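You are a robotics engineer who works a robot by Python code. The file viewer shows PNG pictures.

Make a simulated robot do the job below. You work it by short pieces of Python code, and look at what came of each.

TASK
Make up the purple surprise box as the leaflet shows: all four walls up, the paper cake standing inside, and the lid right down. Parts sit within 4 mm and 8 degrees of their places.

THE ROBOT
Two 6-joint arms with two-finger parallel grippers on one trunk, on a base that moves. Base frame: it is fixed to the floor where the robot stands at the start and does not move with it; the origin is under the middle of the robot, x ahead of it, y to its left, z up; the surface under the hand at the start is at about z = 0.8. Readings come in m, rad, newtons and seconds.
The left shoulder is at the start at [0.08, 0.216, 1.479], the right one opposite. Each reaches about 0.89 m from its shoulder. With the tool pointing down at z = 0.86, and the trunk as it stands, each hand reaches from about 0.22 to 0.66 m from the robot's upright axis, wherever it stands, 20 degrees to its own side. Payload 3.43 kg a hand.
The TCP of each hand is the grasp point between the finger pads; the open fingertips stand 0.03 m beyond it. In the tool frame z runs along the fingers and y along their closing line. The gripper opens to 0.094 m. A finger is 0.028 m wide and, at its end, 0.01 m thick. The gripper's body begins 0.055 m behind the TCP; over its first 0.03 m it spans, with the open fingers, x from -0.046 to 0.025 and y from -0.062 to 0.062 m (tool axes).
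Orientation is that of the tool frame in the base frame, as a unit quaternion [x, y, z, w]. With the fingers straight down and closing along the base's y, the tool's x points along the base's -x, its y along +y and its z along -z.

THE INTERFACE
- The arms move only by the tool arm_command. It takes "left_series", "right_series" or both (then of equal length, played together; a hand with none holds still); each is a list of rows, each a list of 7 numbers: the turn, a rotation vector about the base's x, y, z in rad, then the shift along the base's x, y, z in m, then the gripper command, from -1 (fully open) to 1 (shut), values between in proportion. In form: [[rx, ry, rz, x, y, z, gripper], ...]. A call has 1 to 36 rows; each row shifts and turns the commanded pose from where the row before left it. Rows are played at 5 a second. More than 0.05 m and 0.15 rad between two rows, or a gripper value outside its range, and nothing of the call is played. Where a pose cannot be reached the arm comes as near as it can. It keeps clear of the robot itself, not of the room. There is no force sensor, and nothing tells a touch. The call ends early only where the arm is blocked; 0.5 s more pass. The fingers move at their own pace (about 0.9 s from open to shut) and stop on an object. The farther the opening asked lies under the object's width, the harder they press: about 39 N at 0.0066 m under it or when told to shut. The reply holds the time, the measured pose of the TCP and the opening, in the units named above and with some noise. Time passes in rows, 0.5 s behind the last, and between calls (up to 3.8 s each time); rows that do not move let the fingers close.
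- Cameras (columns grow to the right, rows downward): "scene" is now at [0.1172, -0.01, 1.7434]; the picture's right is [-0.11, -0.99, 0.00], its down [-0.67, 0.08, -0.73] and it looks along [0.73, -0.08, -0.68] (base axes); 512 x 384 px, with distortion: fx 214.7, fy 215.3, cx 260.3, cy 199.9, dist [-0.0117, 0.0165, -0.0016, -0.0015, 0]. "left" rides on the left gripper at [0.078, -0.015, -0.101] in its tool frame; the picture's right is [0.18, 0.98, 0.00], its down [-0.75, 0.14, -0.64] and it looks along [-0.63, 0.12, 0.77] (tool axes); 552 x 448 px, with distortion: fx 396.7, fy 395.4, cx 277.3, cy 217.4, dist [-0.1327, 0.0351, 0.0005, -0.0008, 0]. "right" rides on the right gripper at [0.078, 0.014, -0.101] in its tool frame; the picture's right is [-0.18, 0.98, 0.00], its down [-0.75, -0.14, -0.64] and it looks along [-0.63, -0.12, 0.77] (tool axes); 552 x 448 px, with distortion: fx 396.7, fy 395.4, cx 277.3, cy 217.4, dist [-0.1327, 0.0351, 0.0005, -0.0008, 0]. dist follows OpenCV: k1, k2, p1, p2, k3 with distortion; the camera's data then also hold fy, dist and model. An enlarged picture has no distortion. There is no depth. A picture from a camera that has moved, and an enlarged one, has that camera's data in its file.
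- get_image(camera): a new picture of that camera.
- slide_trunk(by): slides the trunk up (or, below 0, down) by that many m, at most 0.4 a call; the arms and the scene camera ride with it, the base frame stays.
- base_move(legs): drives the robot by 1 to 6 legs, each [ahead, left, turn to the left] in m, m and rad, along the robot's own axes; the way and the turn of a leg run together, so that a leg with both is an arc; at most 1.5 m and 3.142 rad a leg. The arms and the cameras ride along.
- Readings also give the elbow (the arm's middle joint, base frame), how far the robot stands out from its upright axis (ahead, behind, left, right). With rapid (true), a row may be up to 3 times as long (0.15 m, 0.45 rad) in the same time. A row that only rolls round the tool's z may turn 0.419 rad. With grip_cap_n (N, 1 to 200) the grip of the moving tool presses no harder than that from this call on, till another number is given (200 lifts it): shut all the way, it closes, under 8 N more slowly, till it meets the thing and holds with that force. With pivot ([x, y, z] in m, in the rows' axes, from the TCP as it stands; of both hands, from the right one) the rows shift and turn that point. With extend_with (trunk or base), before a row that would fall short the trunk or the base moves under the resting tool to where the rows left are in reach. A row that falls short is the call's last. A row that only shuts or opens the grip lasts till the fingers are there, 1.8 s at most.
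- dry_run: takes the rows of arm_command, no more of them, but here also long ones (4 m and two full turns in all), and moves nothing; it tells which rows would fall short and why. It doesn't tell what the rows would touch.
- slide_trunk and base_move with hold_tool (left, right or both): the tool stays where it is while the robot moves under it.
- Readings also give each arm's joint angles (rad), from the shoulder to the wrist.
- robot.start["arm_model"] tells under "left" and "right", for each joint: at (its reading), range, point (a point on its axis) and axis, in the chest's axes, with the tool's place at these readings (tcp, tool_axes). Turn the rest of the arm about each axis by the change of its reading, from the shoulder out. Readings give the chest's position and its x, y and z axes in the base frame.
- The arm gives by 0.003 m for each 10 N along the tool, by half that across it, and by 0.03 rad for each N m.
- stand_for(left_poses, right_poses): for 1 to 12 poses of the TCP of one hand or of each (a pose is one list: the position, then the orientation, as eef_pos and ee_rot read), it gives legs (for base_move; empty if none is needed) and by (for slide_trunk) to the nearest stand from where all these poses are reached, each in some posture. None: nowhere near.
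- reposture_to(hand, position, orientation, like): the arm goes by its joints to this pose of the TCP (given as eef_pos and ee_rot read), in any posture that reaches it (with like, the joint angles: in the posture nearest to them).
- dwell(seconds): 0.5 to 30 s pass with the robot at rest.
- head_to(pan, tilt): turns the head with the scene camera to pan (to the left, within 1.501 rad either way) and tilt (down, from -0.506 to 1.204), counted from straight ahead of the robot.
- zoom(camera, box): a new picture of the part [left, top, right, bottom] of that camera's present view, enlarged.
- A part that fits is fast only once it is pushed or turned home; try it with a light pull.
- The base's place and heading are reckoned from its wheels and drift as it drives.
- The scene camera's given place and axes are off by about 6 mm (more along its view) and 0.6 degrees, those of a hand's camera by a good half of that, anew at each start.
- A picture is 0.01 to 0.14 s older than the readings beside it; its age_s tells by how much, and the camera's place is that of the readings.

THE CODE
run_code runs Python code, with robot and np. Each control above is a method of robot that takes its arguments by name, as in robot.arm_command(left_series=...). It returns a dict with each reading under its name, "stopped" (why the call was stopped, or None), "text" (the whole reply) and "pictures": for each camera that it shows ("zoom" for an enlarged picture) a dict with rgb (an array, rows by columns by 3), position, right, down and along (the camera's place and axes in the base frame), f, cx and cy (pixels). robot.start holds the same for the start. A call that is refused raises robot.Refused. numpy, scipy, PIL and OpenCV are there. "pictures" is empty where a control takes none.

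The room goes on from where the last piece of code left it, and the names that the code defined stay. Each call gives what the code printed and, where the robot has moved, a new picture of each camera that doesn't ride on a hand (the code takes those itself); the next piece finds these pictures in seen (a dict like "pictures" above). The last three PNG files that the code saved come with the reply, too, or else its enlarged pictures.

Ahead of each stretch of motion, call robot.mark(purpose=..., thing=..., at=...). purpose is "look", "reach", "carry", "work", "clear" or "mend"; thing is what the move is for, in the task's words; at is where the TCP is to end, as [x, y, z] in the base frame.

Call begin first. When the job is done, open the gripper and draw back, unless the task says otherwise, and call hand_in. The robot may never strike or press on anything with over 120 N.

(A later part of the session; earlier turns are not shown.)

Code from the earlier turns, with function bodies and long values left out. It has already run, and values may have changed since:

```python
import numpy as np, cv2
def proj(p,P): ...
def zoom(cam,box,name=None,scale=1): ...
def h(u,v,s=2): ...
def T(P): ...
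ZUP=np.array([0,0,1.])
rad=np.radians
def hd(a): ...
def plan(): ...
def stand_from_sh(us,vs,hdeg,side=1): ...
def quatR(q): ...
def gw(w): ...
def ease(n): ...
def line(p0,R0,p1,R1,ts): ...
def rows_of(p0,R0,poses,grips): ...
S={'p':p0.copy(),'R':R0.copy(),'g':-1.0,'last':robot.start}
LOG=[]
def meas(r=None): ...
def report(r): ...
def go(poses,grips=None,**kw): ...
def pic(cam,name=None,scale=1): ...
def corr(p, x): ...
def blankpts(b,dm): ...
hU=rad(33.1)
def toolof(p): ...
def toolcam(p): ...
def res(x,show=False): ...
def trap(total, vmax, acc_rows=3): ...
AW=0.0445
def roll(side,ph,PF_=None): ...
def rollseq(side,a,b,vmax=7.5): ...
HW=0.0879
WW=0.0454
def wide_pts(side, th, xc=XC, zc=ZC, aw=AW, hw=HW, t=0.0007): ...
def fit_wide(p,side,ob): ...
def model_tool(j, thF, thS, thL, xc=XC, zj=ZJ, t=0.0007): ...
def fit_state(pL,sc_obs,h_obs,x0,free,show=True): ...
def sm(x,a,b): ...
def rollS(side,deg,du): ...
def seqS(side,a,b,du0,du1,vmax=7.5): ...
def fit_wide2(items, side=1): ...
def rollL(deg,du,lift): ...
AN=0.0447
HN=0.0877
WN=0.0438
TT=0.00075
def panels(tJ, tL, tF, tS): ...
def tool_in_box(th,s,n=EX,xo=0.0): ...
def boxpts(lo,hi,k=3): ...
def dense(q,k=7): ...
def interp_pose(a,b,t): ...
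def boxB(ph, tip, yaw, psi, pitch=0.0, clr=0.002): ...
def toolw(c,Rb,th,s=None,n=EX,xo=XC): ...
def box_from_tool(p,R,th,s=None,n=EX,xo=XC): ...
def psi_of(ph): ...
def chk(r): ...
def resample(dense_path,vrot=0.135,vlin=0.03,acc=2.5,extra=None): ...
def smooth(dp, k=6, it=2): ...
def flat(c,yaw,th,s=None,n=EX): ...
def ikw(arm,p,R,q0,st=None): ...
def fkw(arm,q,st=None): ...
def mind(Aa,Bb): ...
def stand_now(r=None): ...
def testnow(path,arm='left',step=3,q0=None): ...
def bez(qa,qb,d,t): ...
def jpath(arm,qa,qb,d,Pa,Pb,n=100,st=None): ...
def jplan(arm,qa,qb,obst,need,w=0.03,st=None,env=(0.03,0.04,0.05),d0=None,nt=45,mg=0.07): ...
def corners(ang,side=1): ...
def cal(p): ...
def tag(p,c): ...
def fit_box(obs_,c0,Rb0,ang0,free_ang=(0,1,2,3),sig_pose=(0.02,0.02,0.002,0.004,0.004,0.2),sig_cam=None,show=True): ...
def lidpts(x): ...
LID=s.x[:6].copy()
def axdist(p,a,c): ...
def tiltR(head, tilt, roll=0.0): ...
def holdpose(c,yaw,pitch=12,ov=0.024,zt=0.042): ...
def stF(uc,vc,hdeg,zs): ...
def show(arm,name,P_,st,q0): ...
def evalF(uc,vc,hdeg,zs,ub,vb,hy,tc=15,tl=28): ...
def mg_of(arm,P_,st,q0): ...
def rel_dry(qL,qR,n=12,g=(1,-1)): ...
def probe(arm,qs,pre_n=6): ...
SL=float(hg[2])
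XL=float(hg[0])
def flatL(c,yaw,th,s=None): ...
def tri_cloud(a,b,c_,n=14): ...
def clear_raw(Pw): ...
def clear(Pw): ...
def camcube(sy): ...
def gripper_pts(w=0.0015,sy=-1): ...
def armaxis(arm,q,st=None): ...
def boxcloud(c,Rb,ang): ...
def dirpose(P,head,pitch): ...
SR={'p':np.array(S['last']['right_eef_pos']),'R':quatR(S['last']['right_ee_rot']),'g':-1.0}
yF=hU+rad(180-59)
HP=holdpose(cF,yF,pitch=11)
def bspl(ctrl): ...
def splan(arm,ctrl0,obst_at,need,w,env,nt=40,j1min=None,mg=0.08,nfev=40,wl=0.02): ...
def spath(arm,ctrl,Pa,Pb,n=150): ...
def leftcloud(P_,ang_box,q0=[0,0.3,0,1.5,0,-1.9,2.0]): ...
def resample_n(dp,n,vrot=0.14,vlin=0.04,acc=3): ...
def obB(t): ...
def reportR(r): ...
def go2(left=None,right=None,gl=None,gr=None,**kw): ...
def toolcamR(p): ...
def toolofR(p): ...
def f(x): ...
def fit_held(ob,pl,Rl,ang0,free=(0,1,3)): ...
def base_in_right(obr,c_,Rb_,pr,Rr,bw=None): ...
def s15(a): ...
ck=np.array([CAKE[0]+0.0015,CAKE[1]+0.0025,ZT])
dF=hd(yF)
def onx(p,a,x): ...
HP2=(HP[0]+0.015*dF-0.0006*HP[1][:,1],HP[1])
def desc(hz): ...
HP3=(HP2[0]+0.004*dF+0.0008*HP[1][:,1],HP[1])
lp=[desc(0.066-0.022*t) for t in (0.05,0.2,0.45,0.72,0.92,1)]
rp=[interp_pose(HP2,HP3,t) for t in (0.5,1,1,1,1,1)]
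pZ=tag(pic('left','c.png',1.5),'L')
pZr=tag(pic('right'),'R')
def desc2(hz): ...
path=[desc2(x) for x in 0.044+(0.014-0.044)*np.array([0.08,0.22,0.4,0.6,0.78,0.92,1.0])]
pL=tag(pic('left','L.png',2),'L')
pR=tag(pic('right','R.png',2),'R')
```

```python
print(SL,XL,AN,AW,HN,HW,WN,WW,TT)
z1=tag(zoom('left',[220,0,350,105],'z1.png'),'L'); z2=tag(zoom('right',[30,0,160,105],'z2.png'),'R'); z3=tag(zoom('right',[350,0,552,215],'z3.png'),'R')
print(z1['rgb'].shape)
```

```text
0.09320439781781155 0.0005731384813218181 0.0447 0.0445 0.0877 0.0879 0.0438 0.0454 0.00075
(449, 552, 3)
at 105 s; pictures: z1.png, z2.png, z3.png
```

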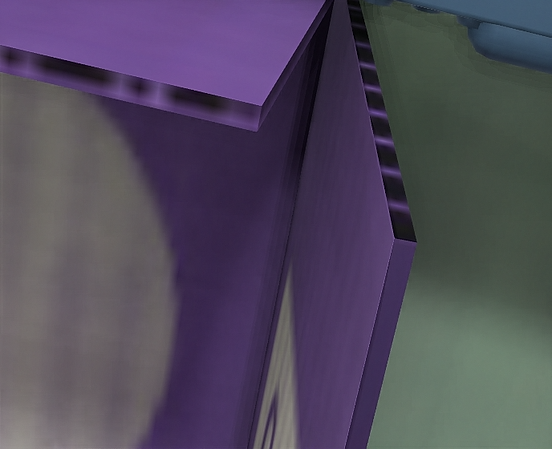

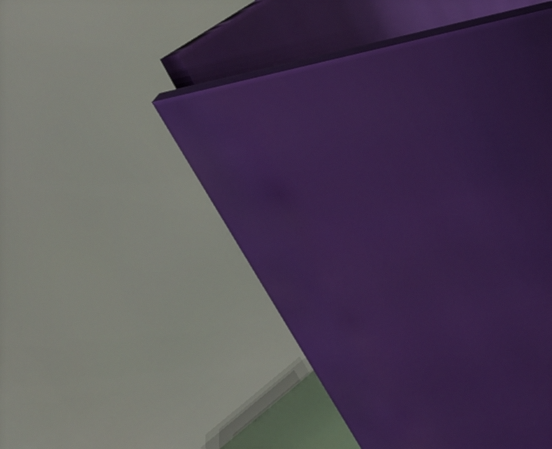

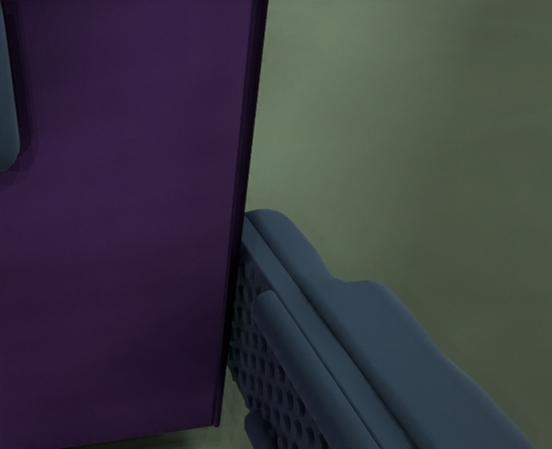

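```python
def hi(u,v): return (2*u+0.5,2*v+0.5)
print(h(*hi(10,20)))
ob=[(pL,'SJi',(33,465)),(pL,'SJi0',(222,258)),(z1,'FLi',hi(257,131)),(z1,'FLo',hi(262,106)),(z1,'LFi',hi(394,238)),(z1,'LFo',hi(416,241))]
pl,Rl=toolof(pL)
c_,Rb_,ang=fit_held(ob,pl,Rl,[90,72,88,88],free=(0,2,3))
print(c_,T(c_),'tilt',np.degrees([Rb_[2,0],Rb_[2,1]]))
P=corners(ang)
for k in ('LFm','LSm','FLm','SLm','LFm0','LSm0','JFm0','JSm0'): print(k,c_+Rb_@P[k], SR['R'].T@(c_+Rb_@P[k]-SR['p']))
for k in ('LFo','FLo','FLo0','SLo0','LSo'): print(k,2*proj(cal(pR),c_+Rb_@P[k])+0.5)
```

```text
(10.0, 20.0)
ang [83.  72.  87.2 88.7] grip [ 0.0003 -0.0001  0.0012  0.004   0.0012 -0.0038] cost 22.5
[ 0.748  -0.0711  0.8103] [-0.1786 -0.1797  0.8103] tilt [8.4475 0.1835]
LFm [ 0.6914 -0.0922  0.9047] [0.0644 0.0439 0.0037]
LSm [ 0.7292 -0.0132  0.9044] [ 0.064  -0.0437  0.0033]
FLm [ 0.6983 -0.101   0.904 ] [0.0656 0.0488 0.0137]
SLm [ 0.7394 -0.0151  0.9037] [ 0.0653 -0.0464  0.0132]
LFm0 [ 0.6893 -0.0915  0.817 ] [-0.0221  0.0442  0.0182]
LSm0 [ 0.7271 -0.0125  0.8167] [-0.0225 -0.0434  0.0178]
JFm0 [ 0.769  -0.1297  0.8038] [-0.0182  0.0437  0.1075]
JSm0 [ 0.8068 -0.0507  0.8035] [-0.0186 -0.0439  0.1071]
LFo [ 838.626  -121.7496]
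FLo [ 859.667  -146.9186]
FLo0 [817.6972 399.944 ]
SLo0 [357.1963 467.4712]
LSo [115.1547  40.1324]
at 105 s; pictures: none, as the robot has not moved
```

```python
path=[desc2(x) for x in 0.014*(1-np.array([0.15,0.4,0.65,0.87,1.0]))]
robot.mark(purpose='carry',thing='box card, set down with Love wall upright',at=path[-1][0].tolist())
r=go2(left=path)
pL=tag(pic('left','L.png',2),'L'); pR=tag(pic('right','R.png',2),'R')
z1=tag(zoom('left',[220,0,350,105],'z1.png'),'L')
```

```text
t 106.5 stopped None p [ 0.7155 -0.0547  0.8972] dp mm [ 0.3 -0.6  1.2] dR deg [ 0.13 -0.12 -0.03] w 0.0003 q [ -12.    7.    0.   91.    2. -100.  127.] chest [0.3292, 0.2185, 1.4536]
R: p [ 0.6953 -0.0459  0.8412] dp mm [-1.  -0.1 -1. ] dR deg [-0.06  0.17  0.21] w 0.094 q [ -55.    5.    0.   50. -124.  -36.  -43.]
at 107 s; pictures: scene, L.png, R.png, z1.png
```

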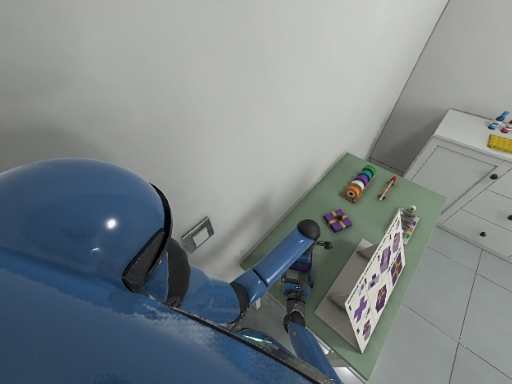

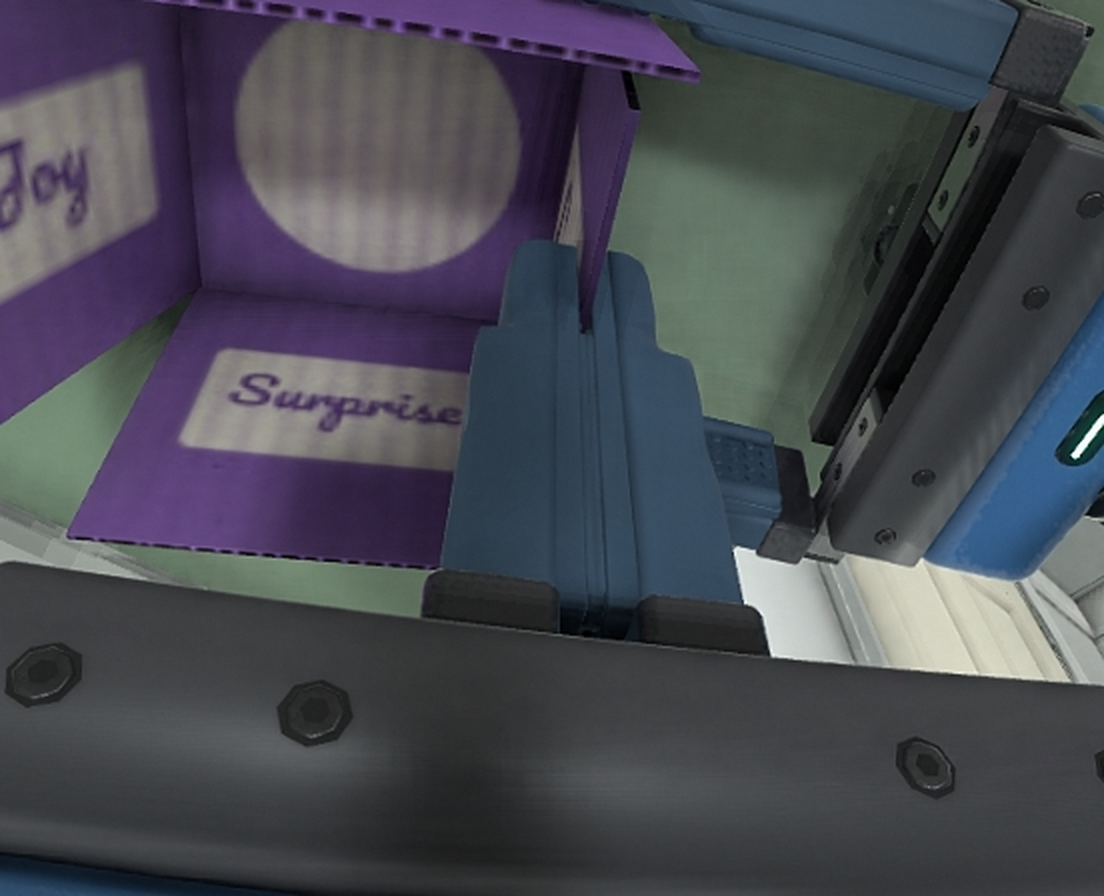

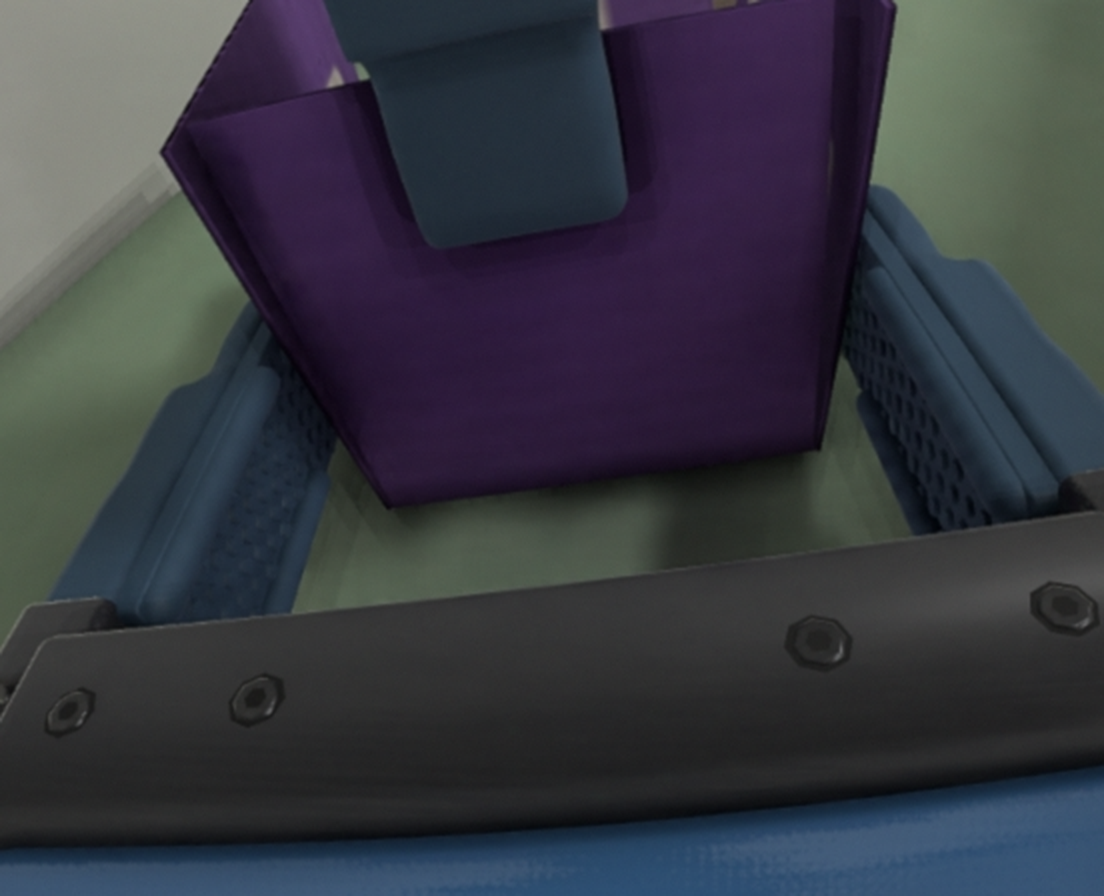

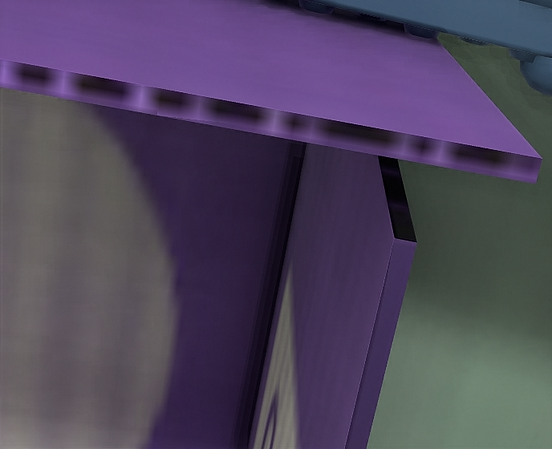

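```python
robot.mark(purpose='work',thing='box walls, held square by the right hand',at=SR['p'].tolist())
r=go2(right=[(SR['p'],SR['R'])]*4,gr=gw(0.087),grip_cap_n=10)
pL=tag(pic('left','L.png',2),'L'); pR=tag(pic('right','R.png',2),'R')
z1=tag(zoom('left',[220,0,350,105],'z1.png'),'L')
print(r['text'])
```

```text
t 107.9 stopped None p [ 0.7151 -0.0551  0.8973] dp mm [-0.1 -1.   1.3] dR deg [-0.12 -0.15  0.07] w 0.0003 q [ -12.    7.    0.   91.    2. -100.  127.] chest [0.329, 0.2186, 1.4536]
R: p [ 0.6956 -0.0456  0.841 ] dp mm [-0.7  0.2 -1.2] dR deg [ 0.    0.16 -0.03] w 0.0908 q [ -55.    5.    0.   50. -125.  -36.  -43.]
clock: 107.9
left_eef_pos: [0.7151, -0.0551, 0.8973]
left_ee_rot: [-0.531, 0.847, 0.028, -0.018]
left_gripper_width: 0.0003
left_joint angles: [-0.213, 0.115, 0.0, 1.581, 0.042, -1.752, 2.222]
left_elbow: [0.5815, 0.2228, 1.0969]
right_eef_pos: [0.6956, -0.0456, 0.841]
right_ee_rot: [0.753, -0.173, 0.619, 0.143]
right_gripper_width: 0.0908
right_joint angles: [-0.955, 0.082, 0.0, 0.869, -2.176, -0.637, -0.75]
right_elbow: [0.2782, 0.0262, 1.0957]
right joints allow a turn about the tool's z of: [3.665, -2.269]
trunk travel left (down, up): [-0.785, 0.055]
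robot x, y, heading: [0.3292, 0.2128, -0.886]
stands out: [0.533, 0.401, 0.378, 0.361]
chest position: [0.329, 0.2186, 1.4536]
chest axes: [[0.6348, -0.7727, -0.0001], [0.7727, 0.6348, 0.0], [0.0, 0.0, 1.0]]
head pan, tilt: [0.62, 0.902]
at 108 s; pictures: scene, L.png, R.png, z1.png
```

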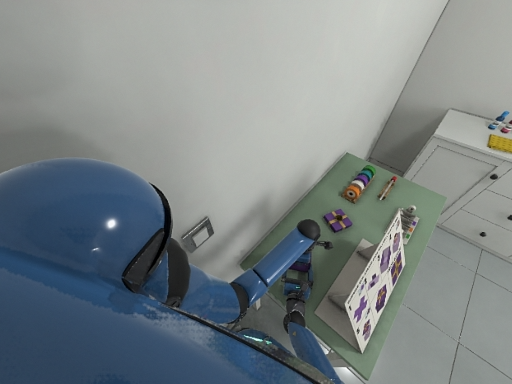

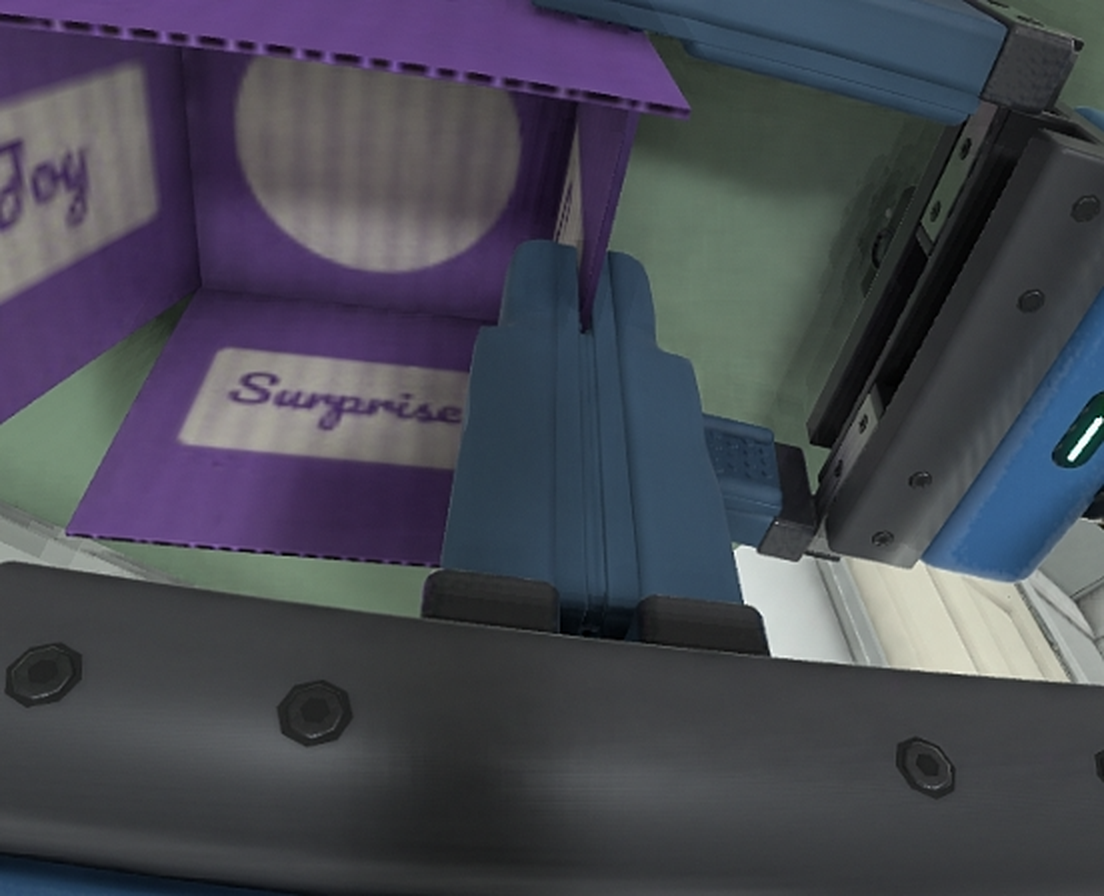

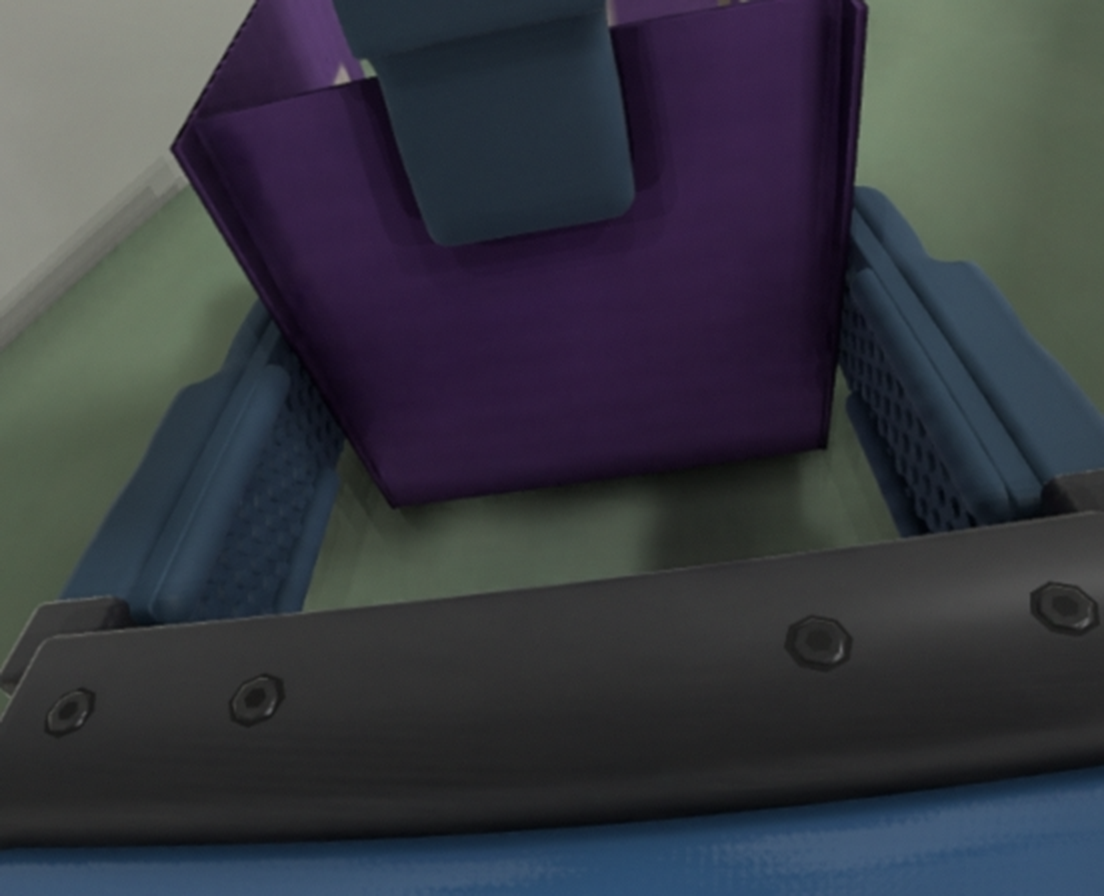

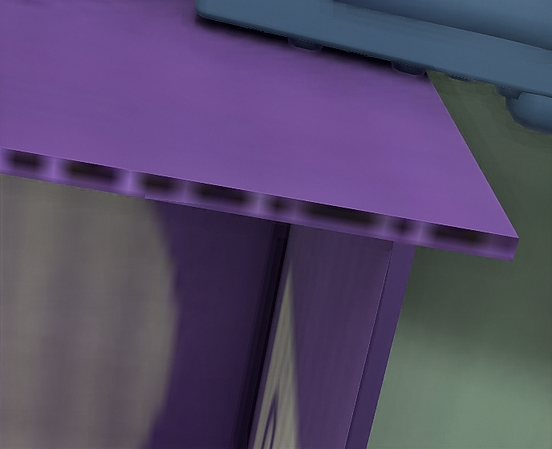

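```python
ob=[(pL,'SJi',(68,533)),(pL,'SJi0',(201,287)),(z1,'FLi',hi(513,262)),(z1,'FLo',hi(519,238)),(z1,'LFi',hi(394,238))]
pl,Rl=toolof(pL)
c_,Rb_,ang=fit_held(ob,pl,Rl,[94,72,90,90],free=(0,2,3))
print(c_,T(c_),'tilt',np.degrees([Rb_[2,0],Rb_[2,1]]),'yaw',np.degrees(np.arctan2(Rb_[1,0],Rb_[0,0])),np.degrees(yF))
P=corners(ang)
for k in ('LFm','LSm','FLm','SLm','LFm0','LSm0','JFm0','JSm0','JFm','JSm'): print(k,c_+Rb_@P[k], SR['R'].T@(c_+Rb_@P[k]-SR['p']))
for k in ('FLo','SLo','FLo0','SLo0','LSo'): print(k,2*proj(cal(pR),c_+Rb_@P[k])+0.5)
print(S['R'], np.degrees(hU), ck, LID)
```

```text
ang [94.  72.  90.  90.2] grip [ 0.0005 -0.0002  0.0005 -0.0017  0.0029 -0.0031] cost 4.6
[ 0.7475 -0.0703  0.8046] [-0.1786 -0.1788  0.8046] tilt [0.0952 0.1807] yaw 154.31473142745583 154.1
LFm [ 0.6939 -0.0929  0.8923] [0.0527 0.0434 0.0086]
LSm [ 0.7319 -0.0139  0.8921] [ 0.0524 -0.0442  0.0083]
FLm [ 0.6876 -0.0905  0.8928] [0.0519 0.0441 0.0019]
SLm [ 0.726  -0.0107  0.8925] [ 0.0515 -0.0445  0.0016]
LFm0 [ 0.6882 -0.0904  0.8049] [-0.0343  0.0437  0.0192]
LSm0 [ 0.7262 -0.0115  0.8046] [-0.0346 -0.0439  0.0189]
JFm0 [ 0.7688 -0.1292  0.8047] [-0.0174  0.0434  0.107 ]
JSm0 [ 0.8068 -0.0503  0.8044] [-0.0177 -0.0442  0.1067]
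JFm [ 0.7935 -0.1408  0.8881] [0.0696 0.043  0.1178]
JSm [ 0.8314 -0.0618  0.8878] [ 0.0693 -0.0446  0.1175]
FLo [864.4182  -5.9183]
SLo [153.5195 139.0159]
FLo0 [821.7522 447.7706]
SLo0 [382.5855 508.539 ]
LSo [175.6252 116.5367]
[[-0.4368 -0.8974 -0.0627]
 [-0.8996  0.4357  0.0305]
 [ 0.      0.0698 -0.9976]] 33.1 [ 0.8425 -0.1734  0.8002] [ 0.8829 -0.3325  0.1314  0.0483  0.0234  0.8007]
at 108 s; pictures: none, as the robot has not moved
```

```python
cB,RB,angB=c_.copy(),Rb_.copy(),ang.copy()
robot.mark(purpose='clear',thing='Love wall',at=S['p'].tolist())
r=go2(left=[(S['p'],S['R'])]*2,gl=gw(0.022))
pL=tag(pic('left','L.png',2),'L'); pR=tag(pic('right','R.png',2),'R')
```

```text
t 108.9 stopped None p [ 0.7152 -0.0551  0.897 ] dp mm [ 0. -1.  1.] dR deg [-0.12 -0.15  0.07] w 0.0222 q [ -12.    7.    0.   91.    2. -100.  127.] chest [0.3291, 0.2185, 1.4536]
R: p [ 0.6956 -0.0457  0.8409] dp mm [-0.7  0.1 -1.3] dR deg [0.09 0.14 0.04] w 0.0908 q [ -55.    5.    0.   50. -125.  -36.  -43.]
at 109 s; pictures: scene, L.png, R.png
```

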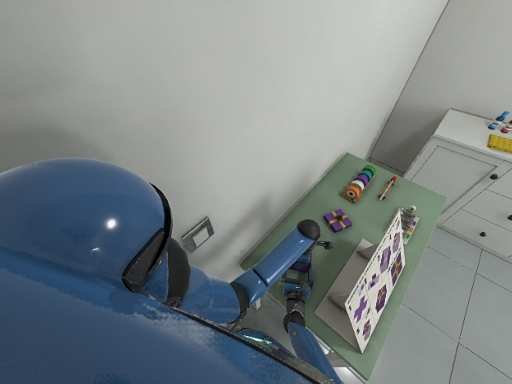

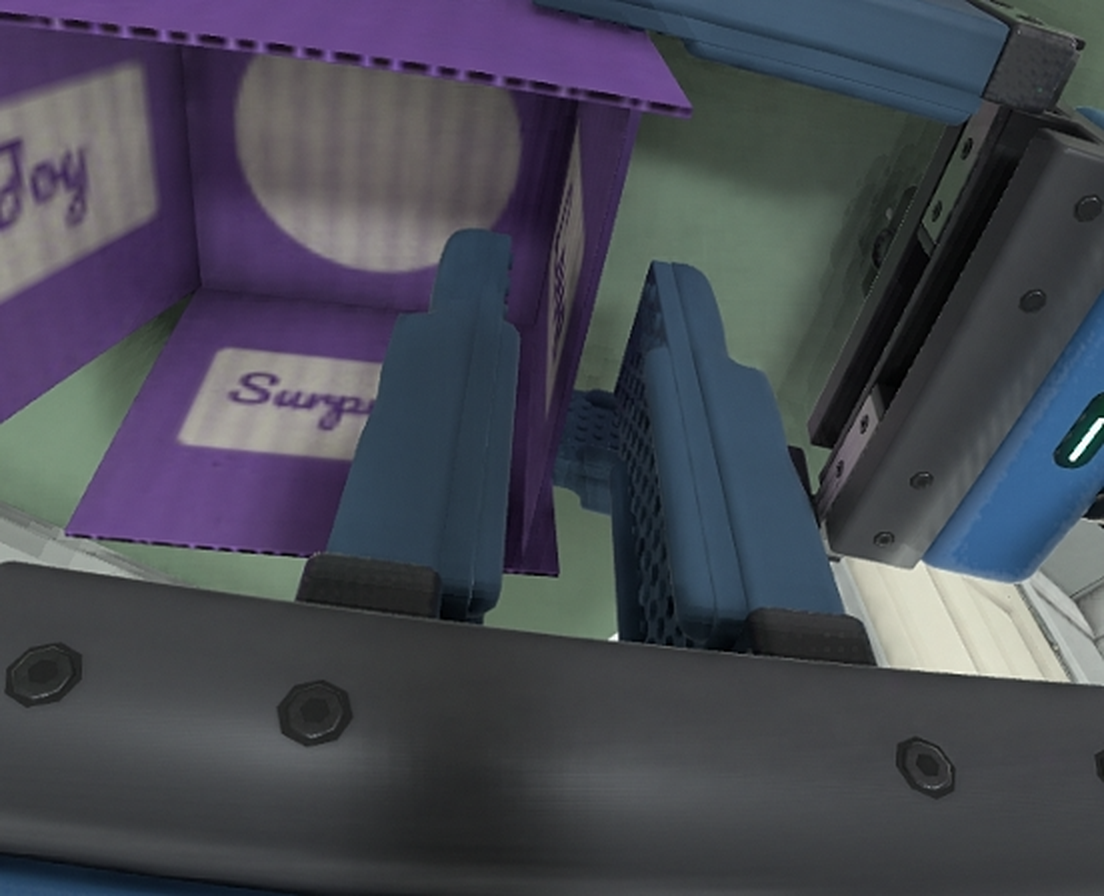

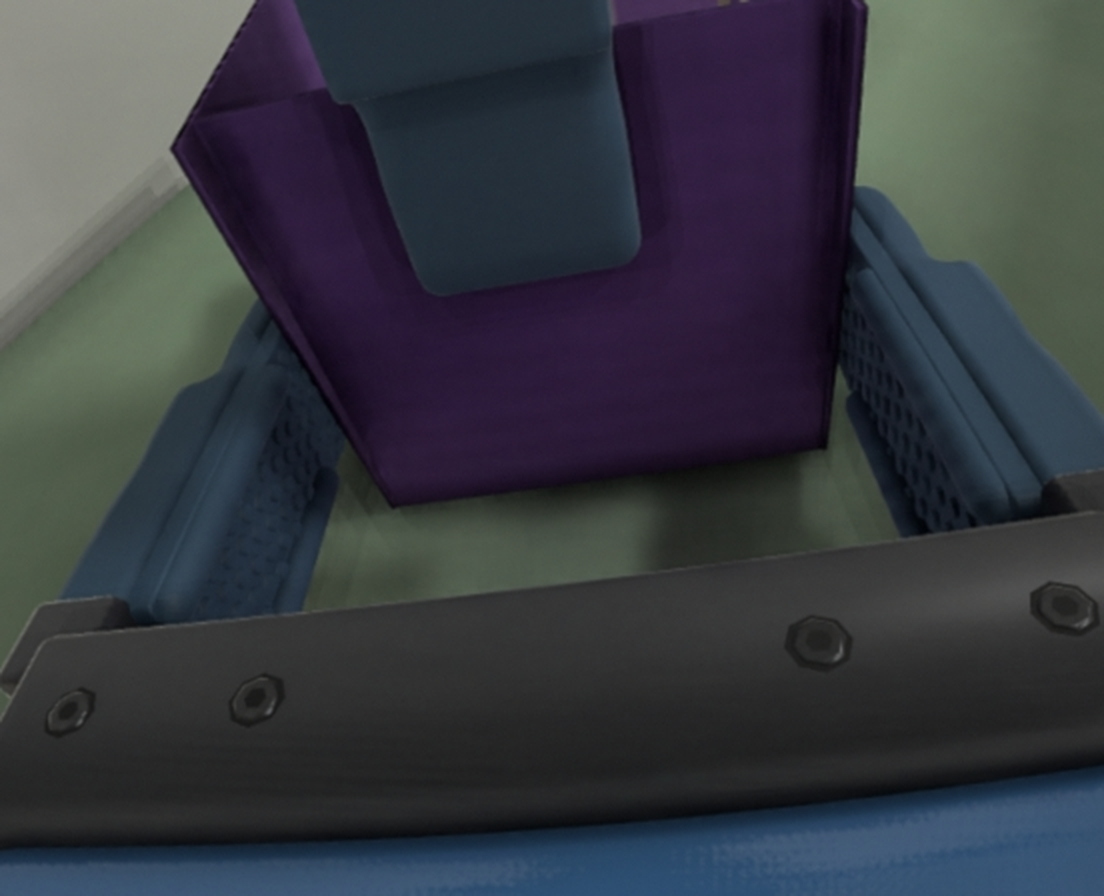

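```python
dB=hd(np.arctan2(RB[1,0],RB[0,0])); nB=np.cross(ZUP,dB)
def RJ(tl):  # tool down, jaws along the Love-Joy axis, tips leaning toward Joy by tl
    z=-np.cos(rad(tl))*ZUP-np.sin(rad(tl))*dB; x=nB; return np.c_[x,np.cross(z,x),z]
print(RJ(-4).round(3))
def bx(x,y,z): return np.r_[(cB+x*dB+y*nB)[:2],z]
p0,R0=S['p'],S['R']
way=[(p0,R0),(p0-0.042*R0[:,2],R0),(bx(-0.036,0,0.94),RJ(0))]
dp=[interp_pose(way[0],way[1],t) for t in np.linspace(0,1,15)]+[interp_pose(way[1],way[2],t) for t in np.linspace(0,1,25)[1:]]
dp=smooth(dp,4,2)
path,idx=resample(dp,vlin=0.022)
gr_=[gw(0.022+(0.088-0.022)*sm(i,0.35,0.95)) for i in idx]
BC=boxcloud(cB,RB,angB)
for (p,R),g in zip(path,gr_): w=(1-g)/2*0.094; print((RB.T@(p-cB)).round(3),round(w,3),'box gap %.3f'%mind(gripper_pts(w)@R.T+p,BC),clear(gripper_pts(w)@R.T+p))
testnow(path+[(bx(-0.036,0,0.907),RJ(0))],step=2)
print(robot.dry_run(left_series=rows_of(S['p'],S['R'],path+[(bx(-0.036,0,0.907),RJ(0))],gr_+[gr_[-1]]))['text'])
```

```text
[[-0.433 -0.899 -0.063]
 [-0.901  0.432  0.03 ]
 [ 0.     0.07  -0.998]]
[ 0.036 -0.     0.095] 0.022 box gap 0.009 [0.068 0.147 0.1  ]
[ 0.035 -0.     0.106] 0.022 box gap 0.009 [0.079 0.147 0.097]
[ 0.032 -0.     0.125] 0.022 box gap 0.010 [0.098 0.145 0.095]
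[ 0.017 -0.     0.134] 0.035 box gap 0.017 [0.107 0.138 0.102]
[-0.002  0.     0.134] 0.062 box gap 0.018 [0.107 0.13  0.111]
[-0.021  0.     0.135] 0.084 box gap 0.019 [0.109 0.121 0.119]
[-0.032  0.     0.135] 0.088 box gap 0.022 [0.109 0.116 0.124]
[-0.036  0.     0.135] 0.088 box gap 0.024 [0.11  0.114 0.126]
1         [ -12.    7.   93.    2. -103.  127.] err 0.0000 mg 12 elb [-0.16  0.16  1.1 ] wr [-0.19 -0.16  1.12]
3         [ -11.    9.   95.    2. -106.  126.] err 0.0000 mg 9 elb [-0.16  0.14  1.1 ] wr [-0.18 -0.17  1.14]
5         [  -9.   13.   90.    0. -104.  124.] err 0.0000 mg 11 elb [-0.15  0.12  1.11] wr [-0.17 -0.2   1.14]
7         [  -8.   15.   88.   -0. -102.  123.] err 0.0000 mg 13 elb [-0.15  0.11  1.11] wr [-0.16 -0.21  1.15]
end       [ -8.  14.  82.  -0. -97. 123.] err 0.0000 mg 18 elb [-0.15  0.11  1.11] wr [-0.16 -0.21  1.11]
every row is in reach
at 109 s; pictures: scene
```

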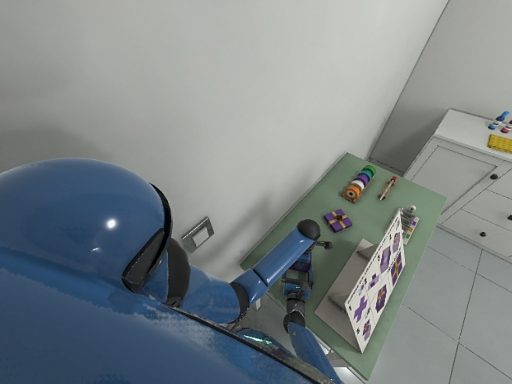

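```python
way=[(p0,R0),(p0-0.047*R0[:,2],R0),(bx(-0.036,0,0.938),RJ(0))]
dp=[interp_pose(way[0],way[1],t) for t in np.linspace(0,1,17)]+[interp_pose(way[1],way[2],t) for t in np.linspace(0,1,25)[1:]]
path,idx=resample(smooth(dp,4,2),vlin=0.022)
gr_=[gw(0.022+(0.088-0.022)*sm(i,0.4,0.95)) for i in idx]
robot.mark(purpose='reach',thing='Joy wall',at=path[-1][0].tolist())
r=go2(left=path,gl=gr_)
pL=tag(pic('left','L.png',2),'L'); pR=tag(pic('right','R.png',2),'R')
```

```text
t 110.8 stopped None p [ 0.78   -0.0865  0.9388] dp mm [ 0.1 -0.5  0.8] dR deg [ 0.39  0.24 -0.15] w 0.0876 q [  -8.   15.    0.   87.    0. -103.  122.] chest [0.3291, 0.2184, 1.4536]
R: p [ 0.6956 -0.0457  0.8409] dp mm [-0.7  0.1 -1.3] dR deg [0.02 0.15 0.12] w 0.0908 q [ -55.    5.    0.   50. -125.  -36.  -43.]
at 111 s; pictures: scene, L.png, R.png
```

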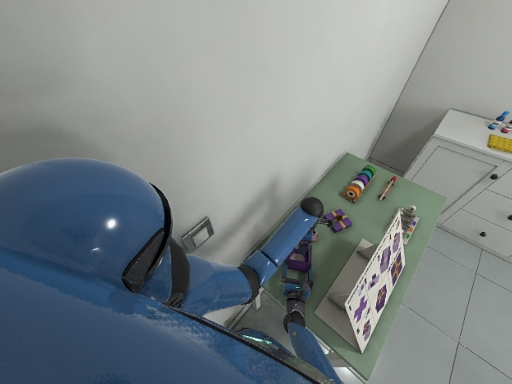

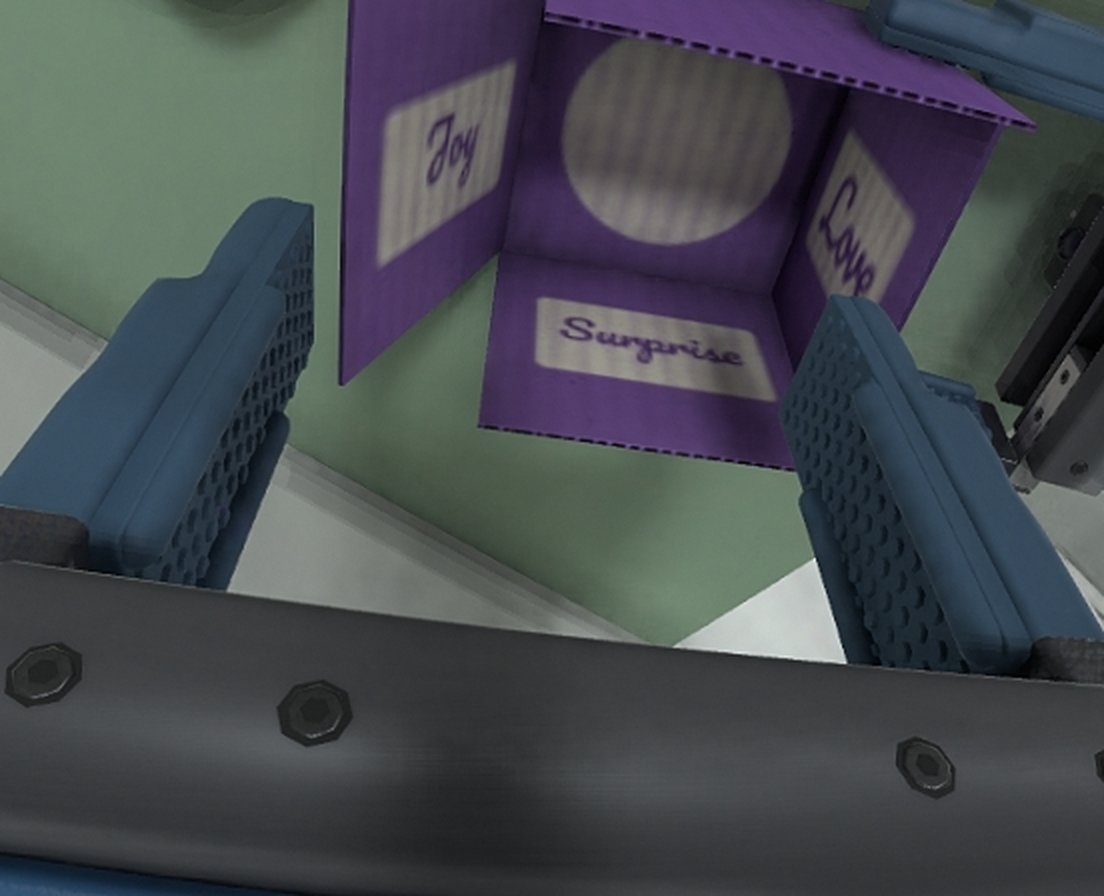

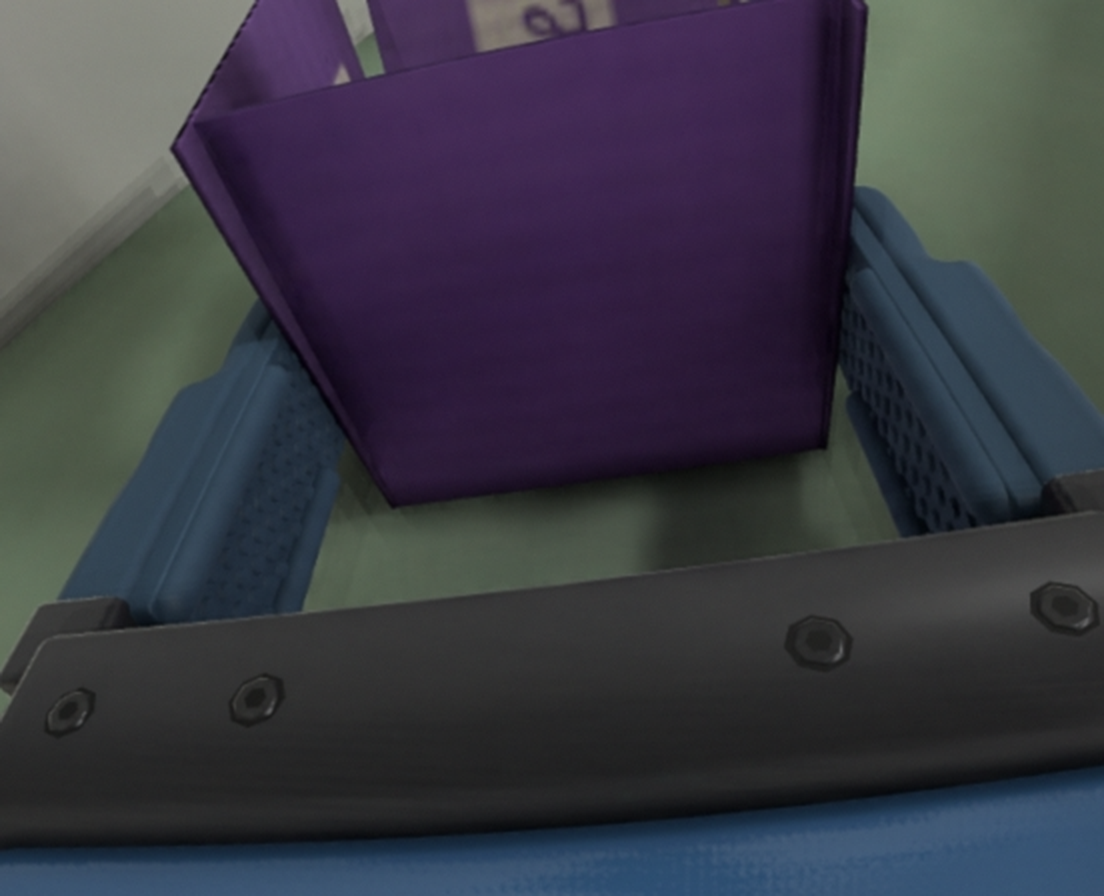

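```python
ob=[(pL,'SJi',(479,425)),(pL,'SJi0',(500,253)),(pL,'SLi0',(772,292)),(pL,'FJi',(543,21)),(pL,'FLi',(1033,131)),(pL,'JSi',(344,384)),(pL,'LFi',(997,122))]
c_,Rb_,ang=fit_box(ob,cB,RB,[94,72,90,90.2],free_ang=(0,1),sig_pose=(0.002,0.002,0.002,0.01,0.01,0.02))
pl,Rl=toolof(pL); P=corners(ang)
for k in ('JFo','JSo','FJo','SJo','LFi','LSi'): print(k,Rl.T@(c_+Rb_@P[k]-pl), S['R'].T@(c_+Rb_@P[k]-S['p']))
print(Rl.T@(c_-pl))
```

```text
c [ 0.7485 -0.0717  0.8027] sd [0.0004 0.0005 0.0005] T [-0.1786 -0.1805  0.8027] yaw 154.43 tilt [ 0.1  -0.02] ang [93.8 67.2 90.  90.2] sd [0.3 0.3] cost 19.0 n 14
res [ 0.4 -0.8  0.4 -2.5  0.8  1.7  0.5 -0.  -0.8  0.1 -0.9  2.1  0.1 -0.4] cam {'L': array([ 0.    ,  0.    , -0.    , -0.0001,  0.0001,  0.0001])}
JFo [ 0.0446 -0.0465  0.0546] [ 0.0445 -0.0451  0.0549]
JSo [-0.043  -0.0461  0.0548] [-0.0431 -0.045   0.0549]
FJo [ 0.0462 -0.0125  0.0475] [ 0.046  -0.0112  0.0475]
SJo [-0.044  -0.012   0.0477] [-0.0442 -0.011   0.0475]
LFi [0.0451 0.0712 0.0484] [0.0447 0.0725 0.0478]
LSi [-0.0425  0.0716  0.0486] [-0.0429  0.0726  0.0478]
[0.0013 0.0327 0.1357]
at 111 s; pictures: none, as the robot has not moved
```

```python
cB2=S['p']+S['R']@np.array([0.0010,0.0335,0.1355]); print(cB2, cB)
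cB=cB2.copy()
pA=bx(-0.042,0,0.925); pB=bx(-0.042,0,0.904); pC=bx(-0.034,0,0.904)
path=[(0.5*S['p']+0.5*bx(-0.042,0,0.934),RJ(0)),(pA,RJ(0)),(bx(-0.042,0,0.913),RJ(0)),(bx(-0.042,0,0.906),RJ(0)),(pB,RJ(0))]
gr_=[gw(0.094)]*5
for t,w in zip((0.15,0.45,0.75,1,1,1,1,1,1),(0.088,0.076,0.062,0.048,0.036,0.027,0.02,0.0155,0.0155)):
    path.append((pB+t*(pC-pB),RJ(0))); gr_.append(gw(w))
robot.mark(purpose='work',thing='Joy wall, pushed upright between the wide walls',at=pC.tolist())
r=go2(left=path,gl=gr_,grip_cap_n=2.5)
pL=tag(pic('left','L.png',2),'L'); pR=tag(pic('right','R.png',2),'R')
```

```text
[ 0.7493 -0.0723  0.8025] [ 0.7475 -0.0703  0.8046]
t 117.6 stopped None p [ 0.7791 -0.0886  0.9056] dp mm [-0.9 -1.5  1.6] dR deg [ 0.09 -0.35 -0.05] w 0.0166 q [ -8.  15.   0.  82.  -0. -96. 123.] chest [0.3291, 0.2186, 1.4536]
R: p [ 0.696  -0.0461  0.8406] dp mm [-0.3 -0.3 -1.6] dR deg [0.07 0.07 0.02] w 0.0908 q [ -55.    5.    0.   50. -125.  -37.  -43.]
at 118 s; pictures: scene, L.png, R.png
```

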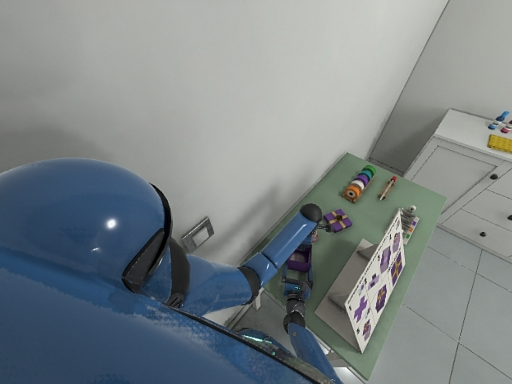

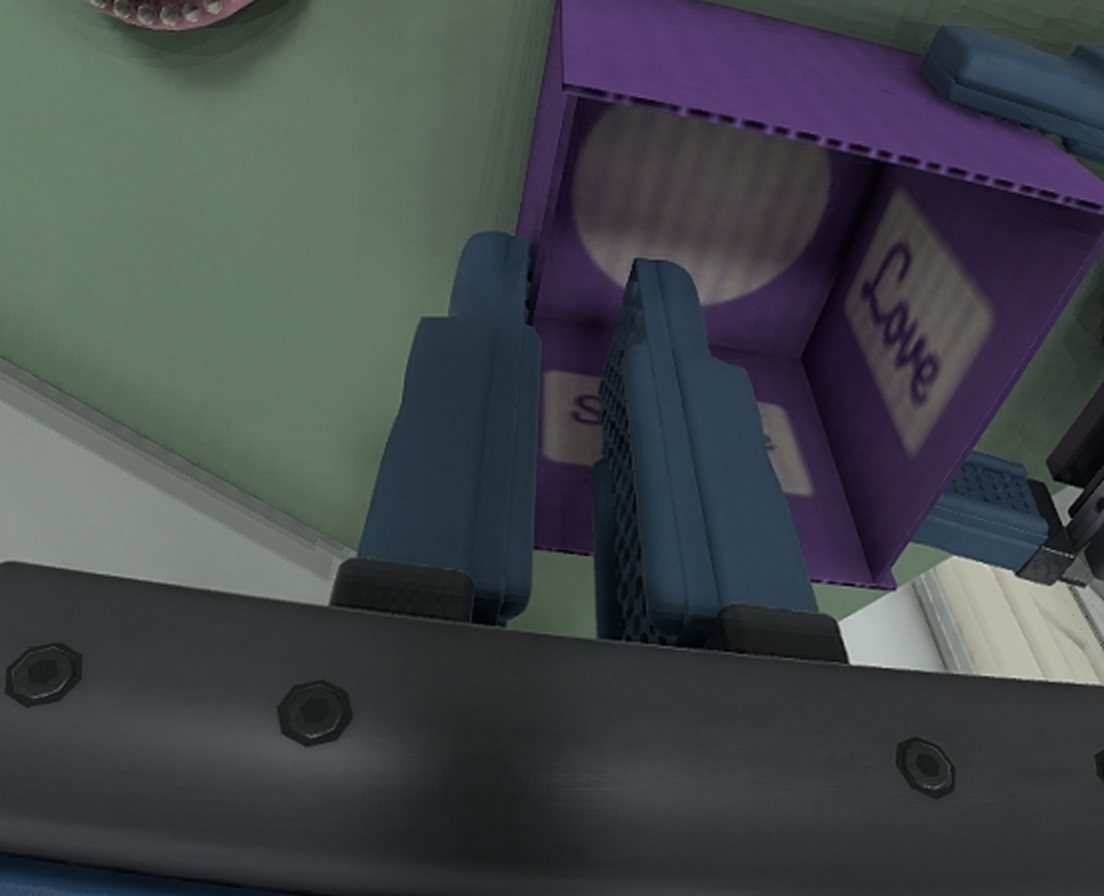

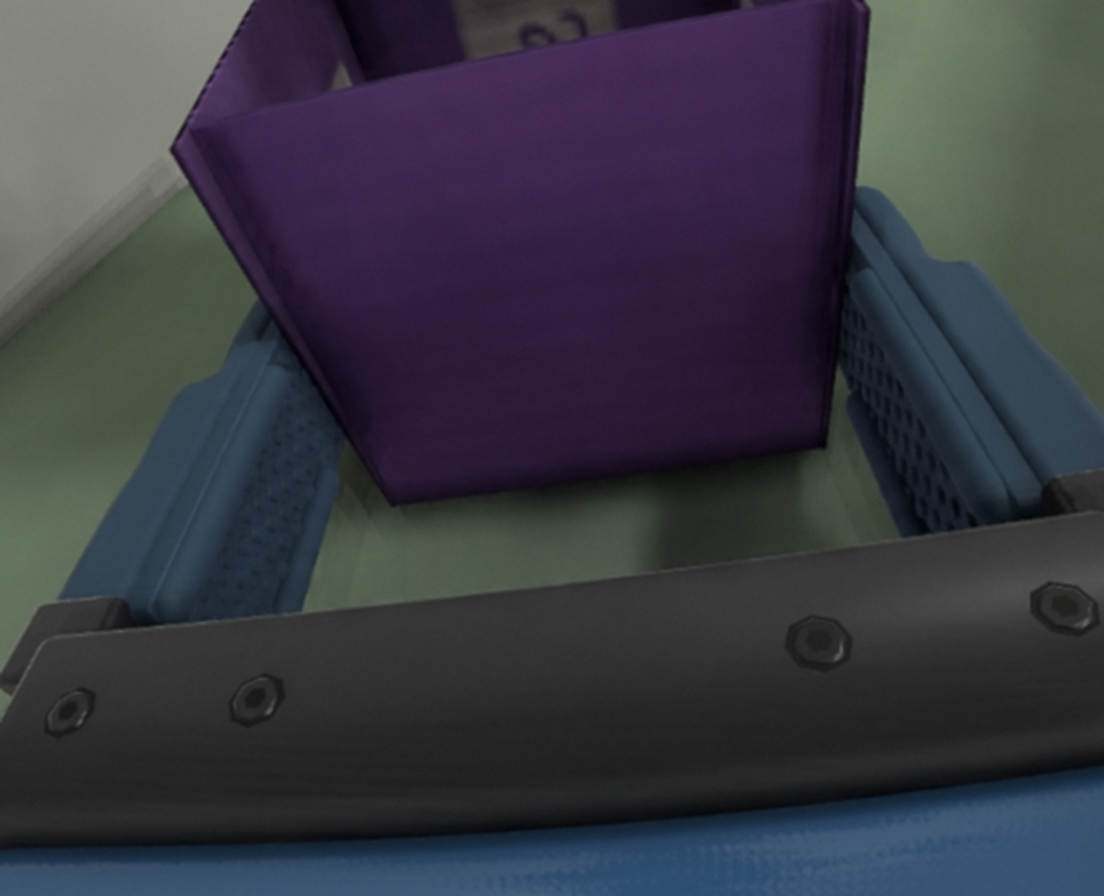

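```python
z1=tag(zoom('left',[240,10,340,90],'z1.png'),'L'); z2=tag(zoom('left',[390,240,490,320],'z2.png'),'L'); z3=tag(zoom('right',[60,20,160,100],'z3.png'),'R')
print(LOG[-1][:600])
```

```text
clock: 117.6
left_eef_pos: [0.7791, -0.0886, 0.9056]
left_ee_rot: [-0.532, 0.847, -0.001, 0.003]
left_gripper_width: 0.0166
left_joint angles: [-0.141, 0.257, 0.0, 1.424, -0.005, -1.679, 2.143]
left_elbow: [0.6135, 0.1806, 1.1139]
right_eef_pos: [0.696, -0.0461, 0.8406]
right_ee_rot: [0.752, -0.173, 0.619, 0.142]
right_gripper_width: 0.0908
right_joint angles: [-0.956, 0.079, 0.0, 0.871, -2.176, -0.641, -0.749]
right_elbow: [0.2799, 0.0231, 1.0943]
left joints allow a turn about the tool's z of: [5.061, -0.873]
trunk travel left (down, up): [-0.785, 0.055]
robot x, y, heading: [0.3292, 0.2128,
at 118 s; pictures: z1.png, z2.png, z3.png
```

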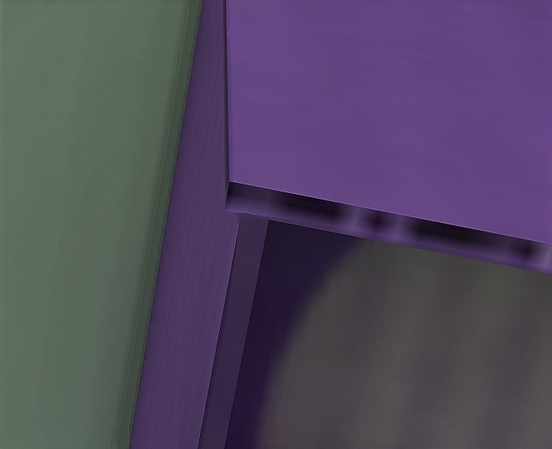

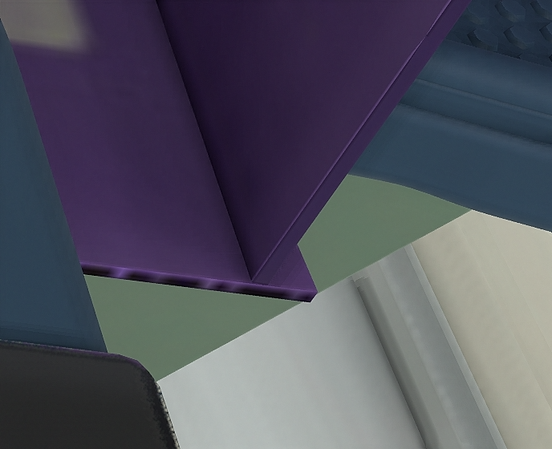

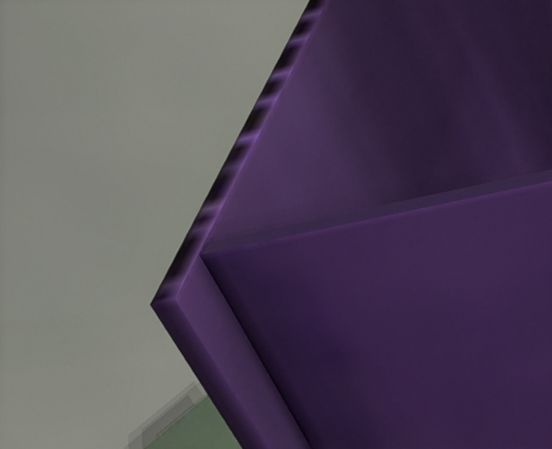

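```python
pD=pC+0.003*dB
robot.mark(purpose='work',thing='Joy wall, pressed home between the wide walls',at=pD.tolist())
r=go2(left=[(pC+t*(pD-pC),RJ(0)) for t in (0.3,0.7,1.0)],grip_cap_n=4.5)
pL=tag(pic('left','L.png',2),'L'); pR=tag(pic('right','R.png',2),'R'); z1=tag(zoom('left',[240,10,340,90],'z1.png'),'L')
```

```text
t 118.7 stopped None p [ 0.7772 -0.0861  0.9065] dp mm [-0.1 -0.3  2.5] dR deg [-0.01 -0.41 -0.05] w 0.0166 q [ -8.  14.   0.  82.  -0. -96. 123.] chest [0.3289, 0.2185, 1.4536]
R: p [ 0.6959 -0.046   0.8405] dp mm [-0.4 -0.2 -1.7] dR deg [-0.02 -0.    0.12] w 0.0907 q [ -55.    5.    0.   50. -125.  -37.  -43.]
at 119 s; pictures: scene, L.png, R.png, z1.png
```

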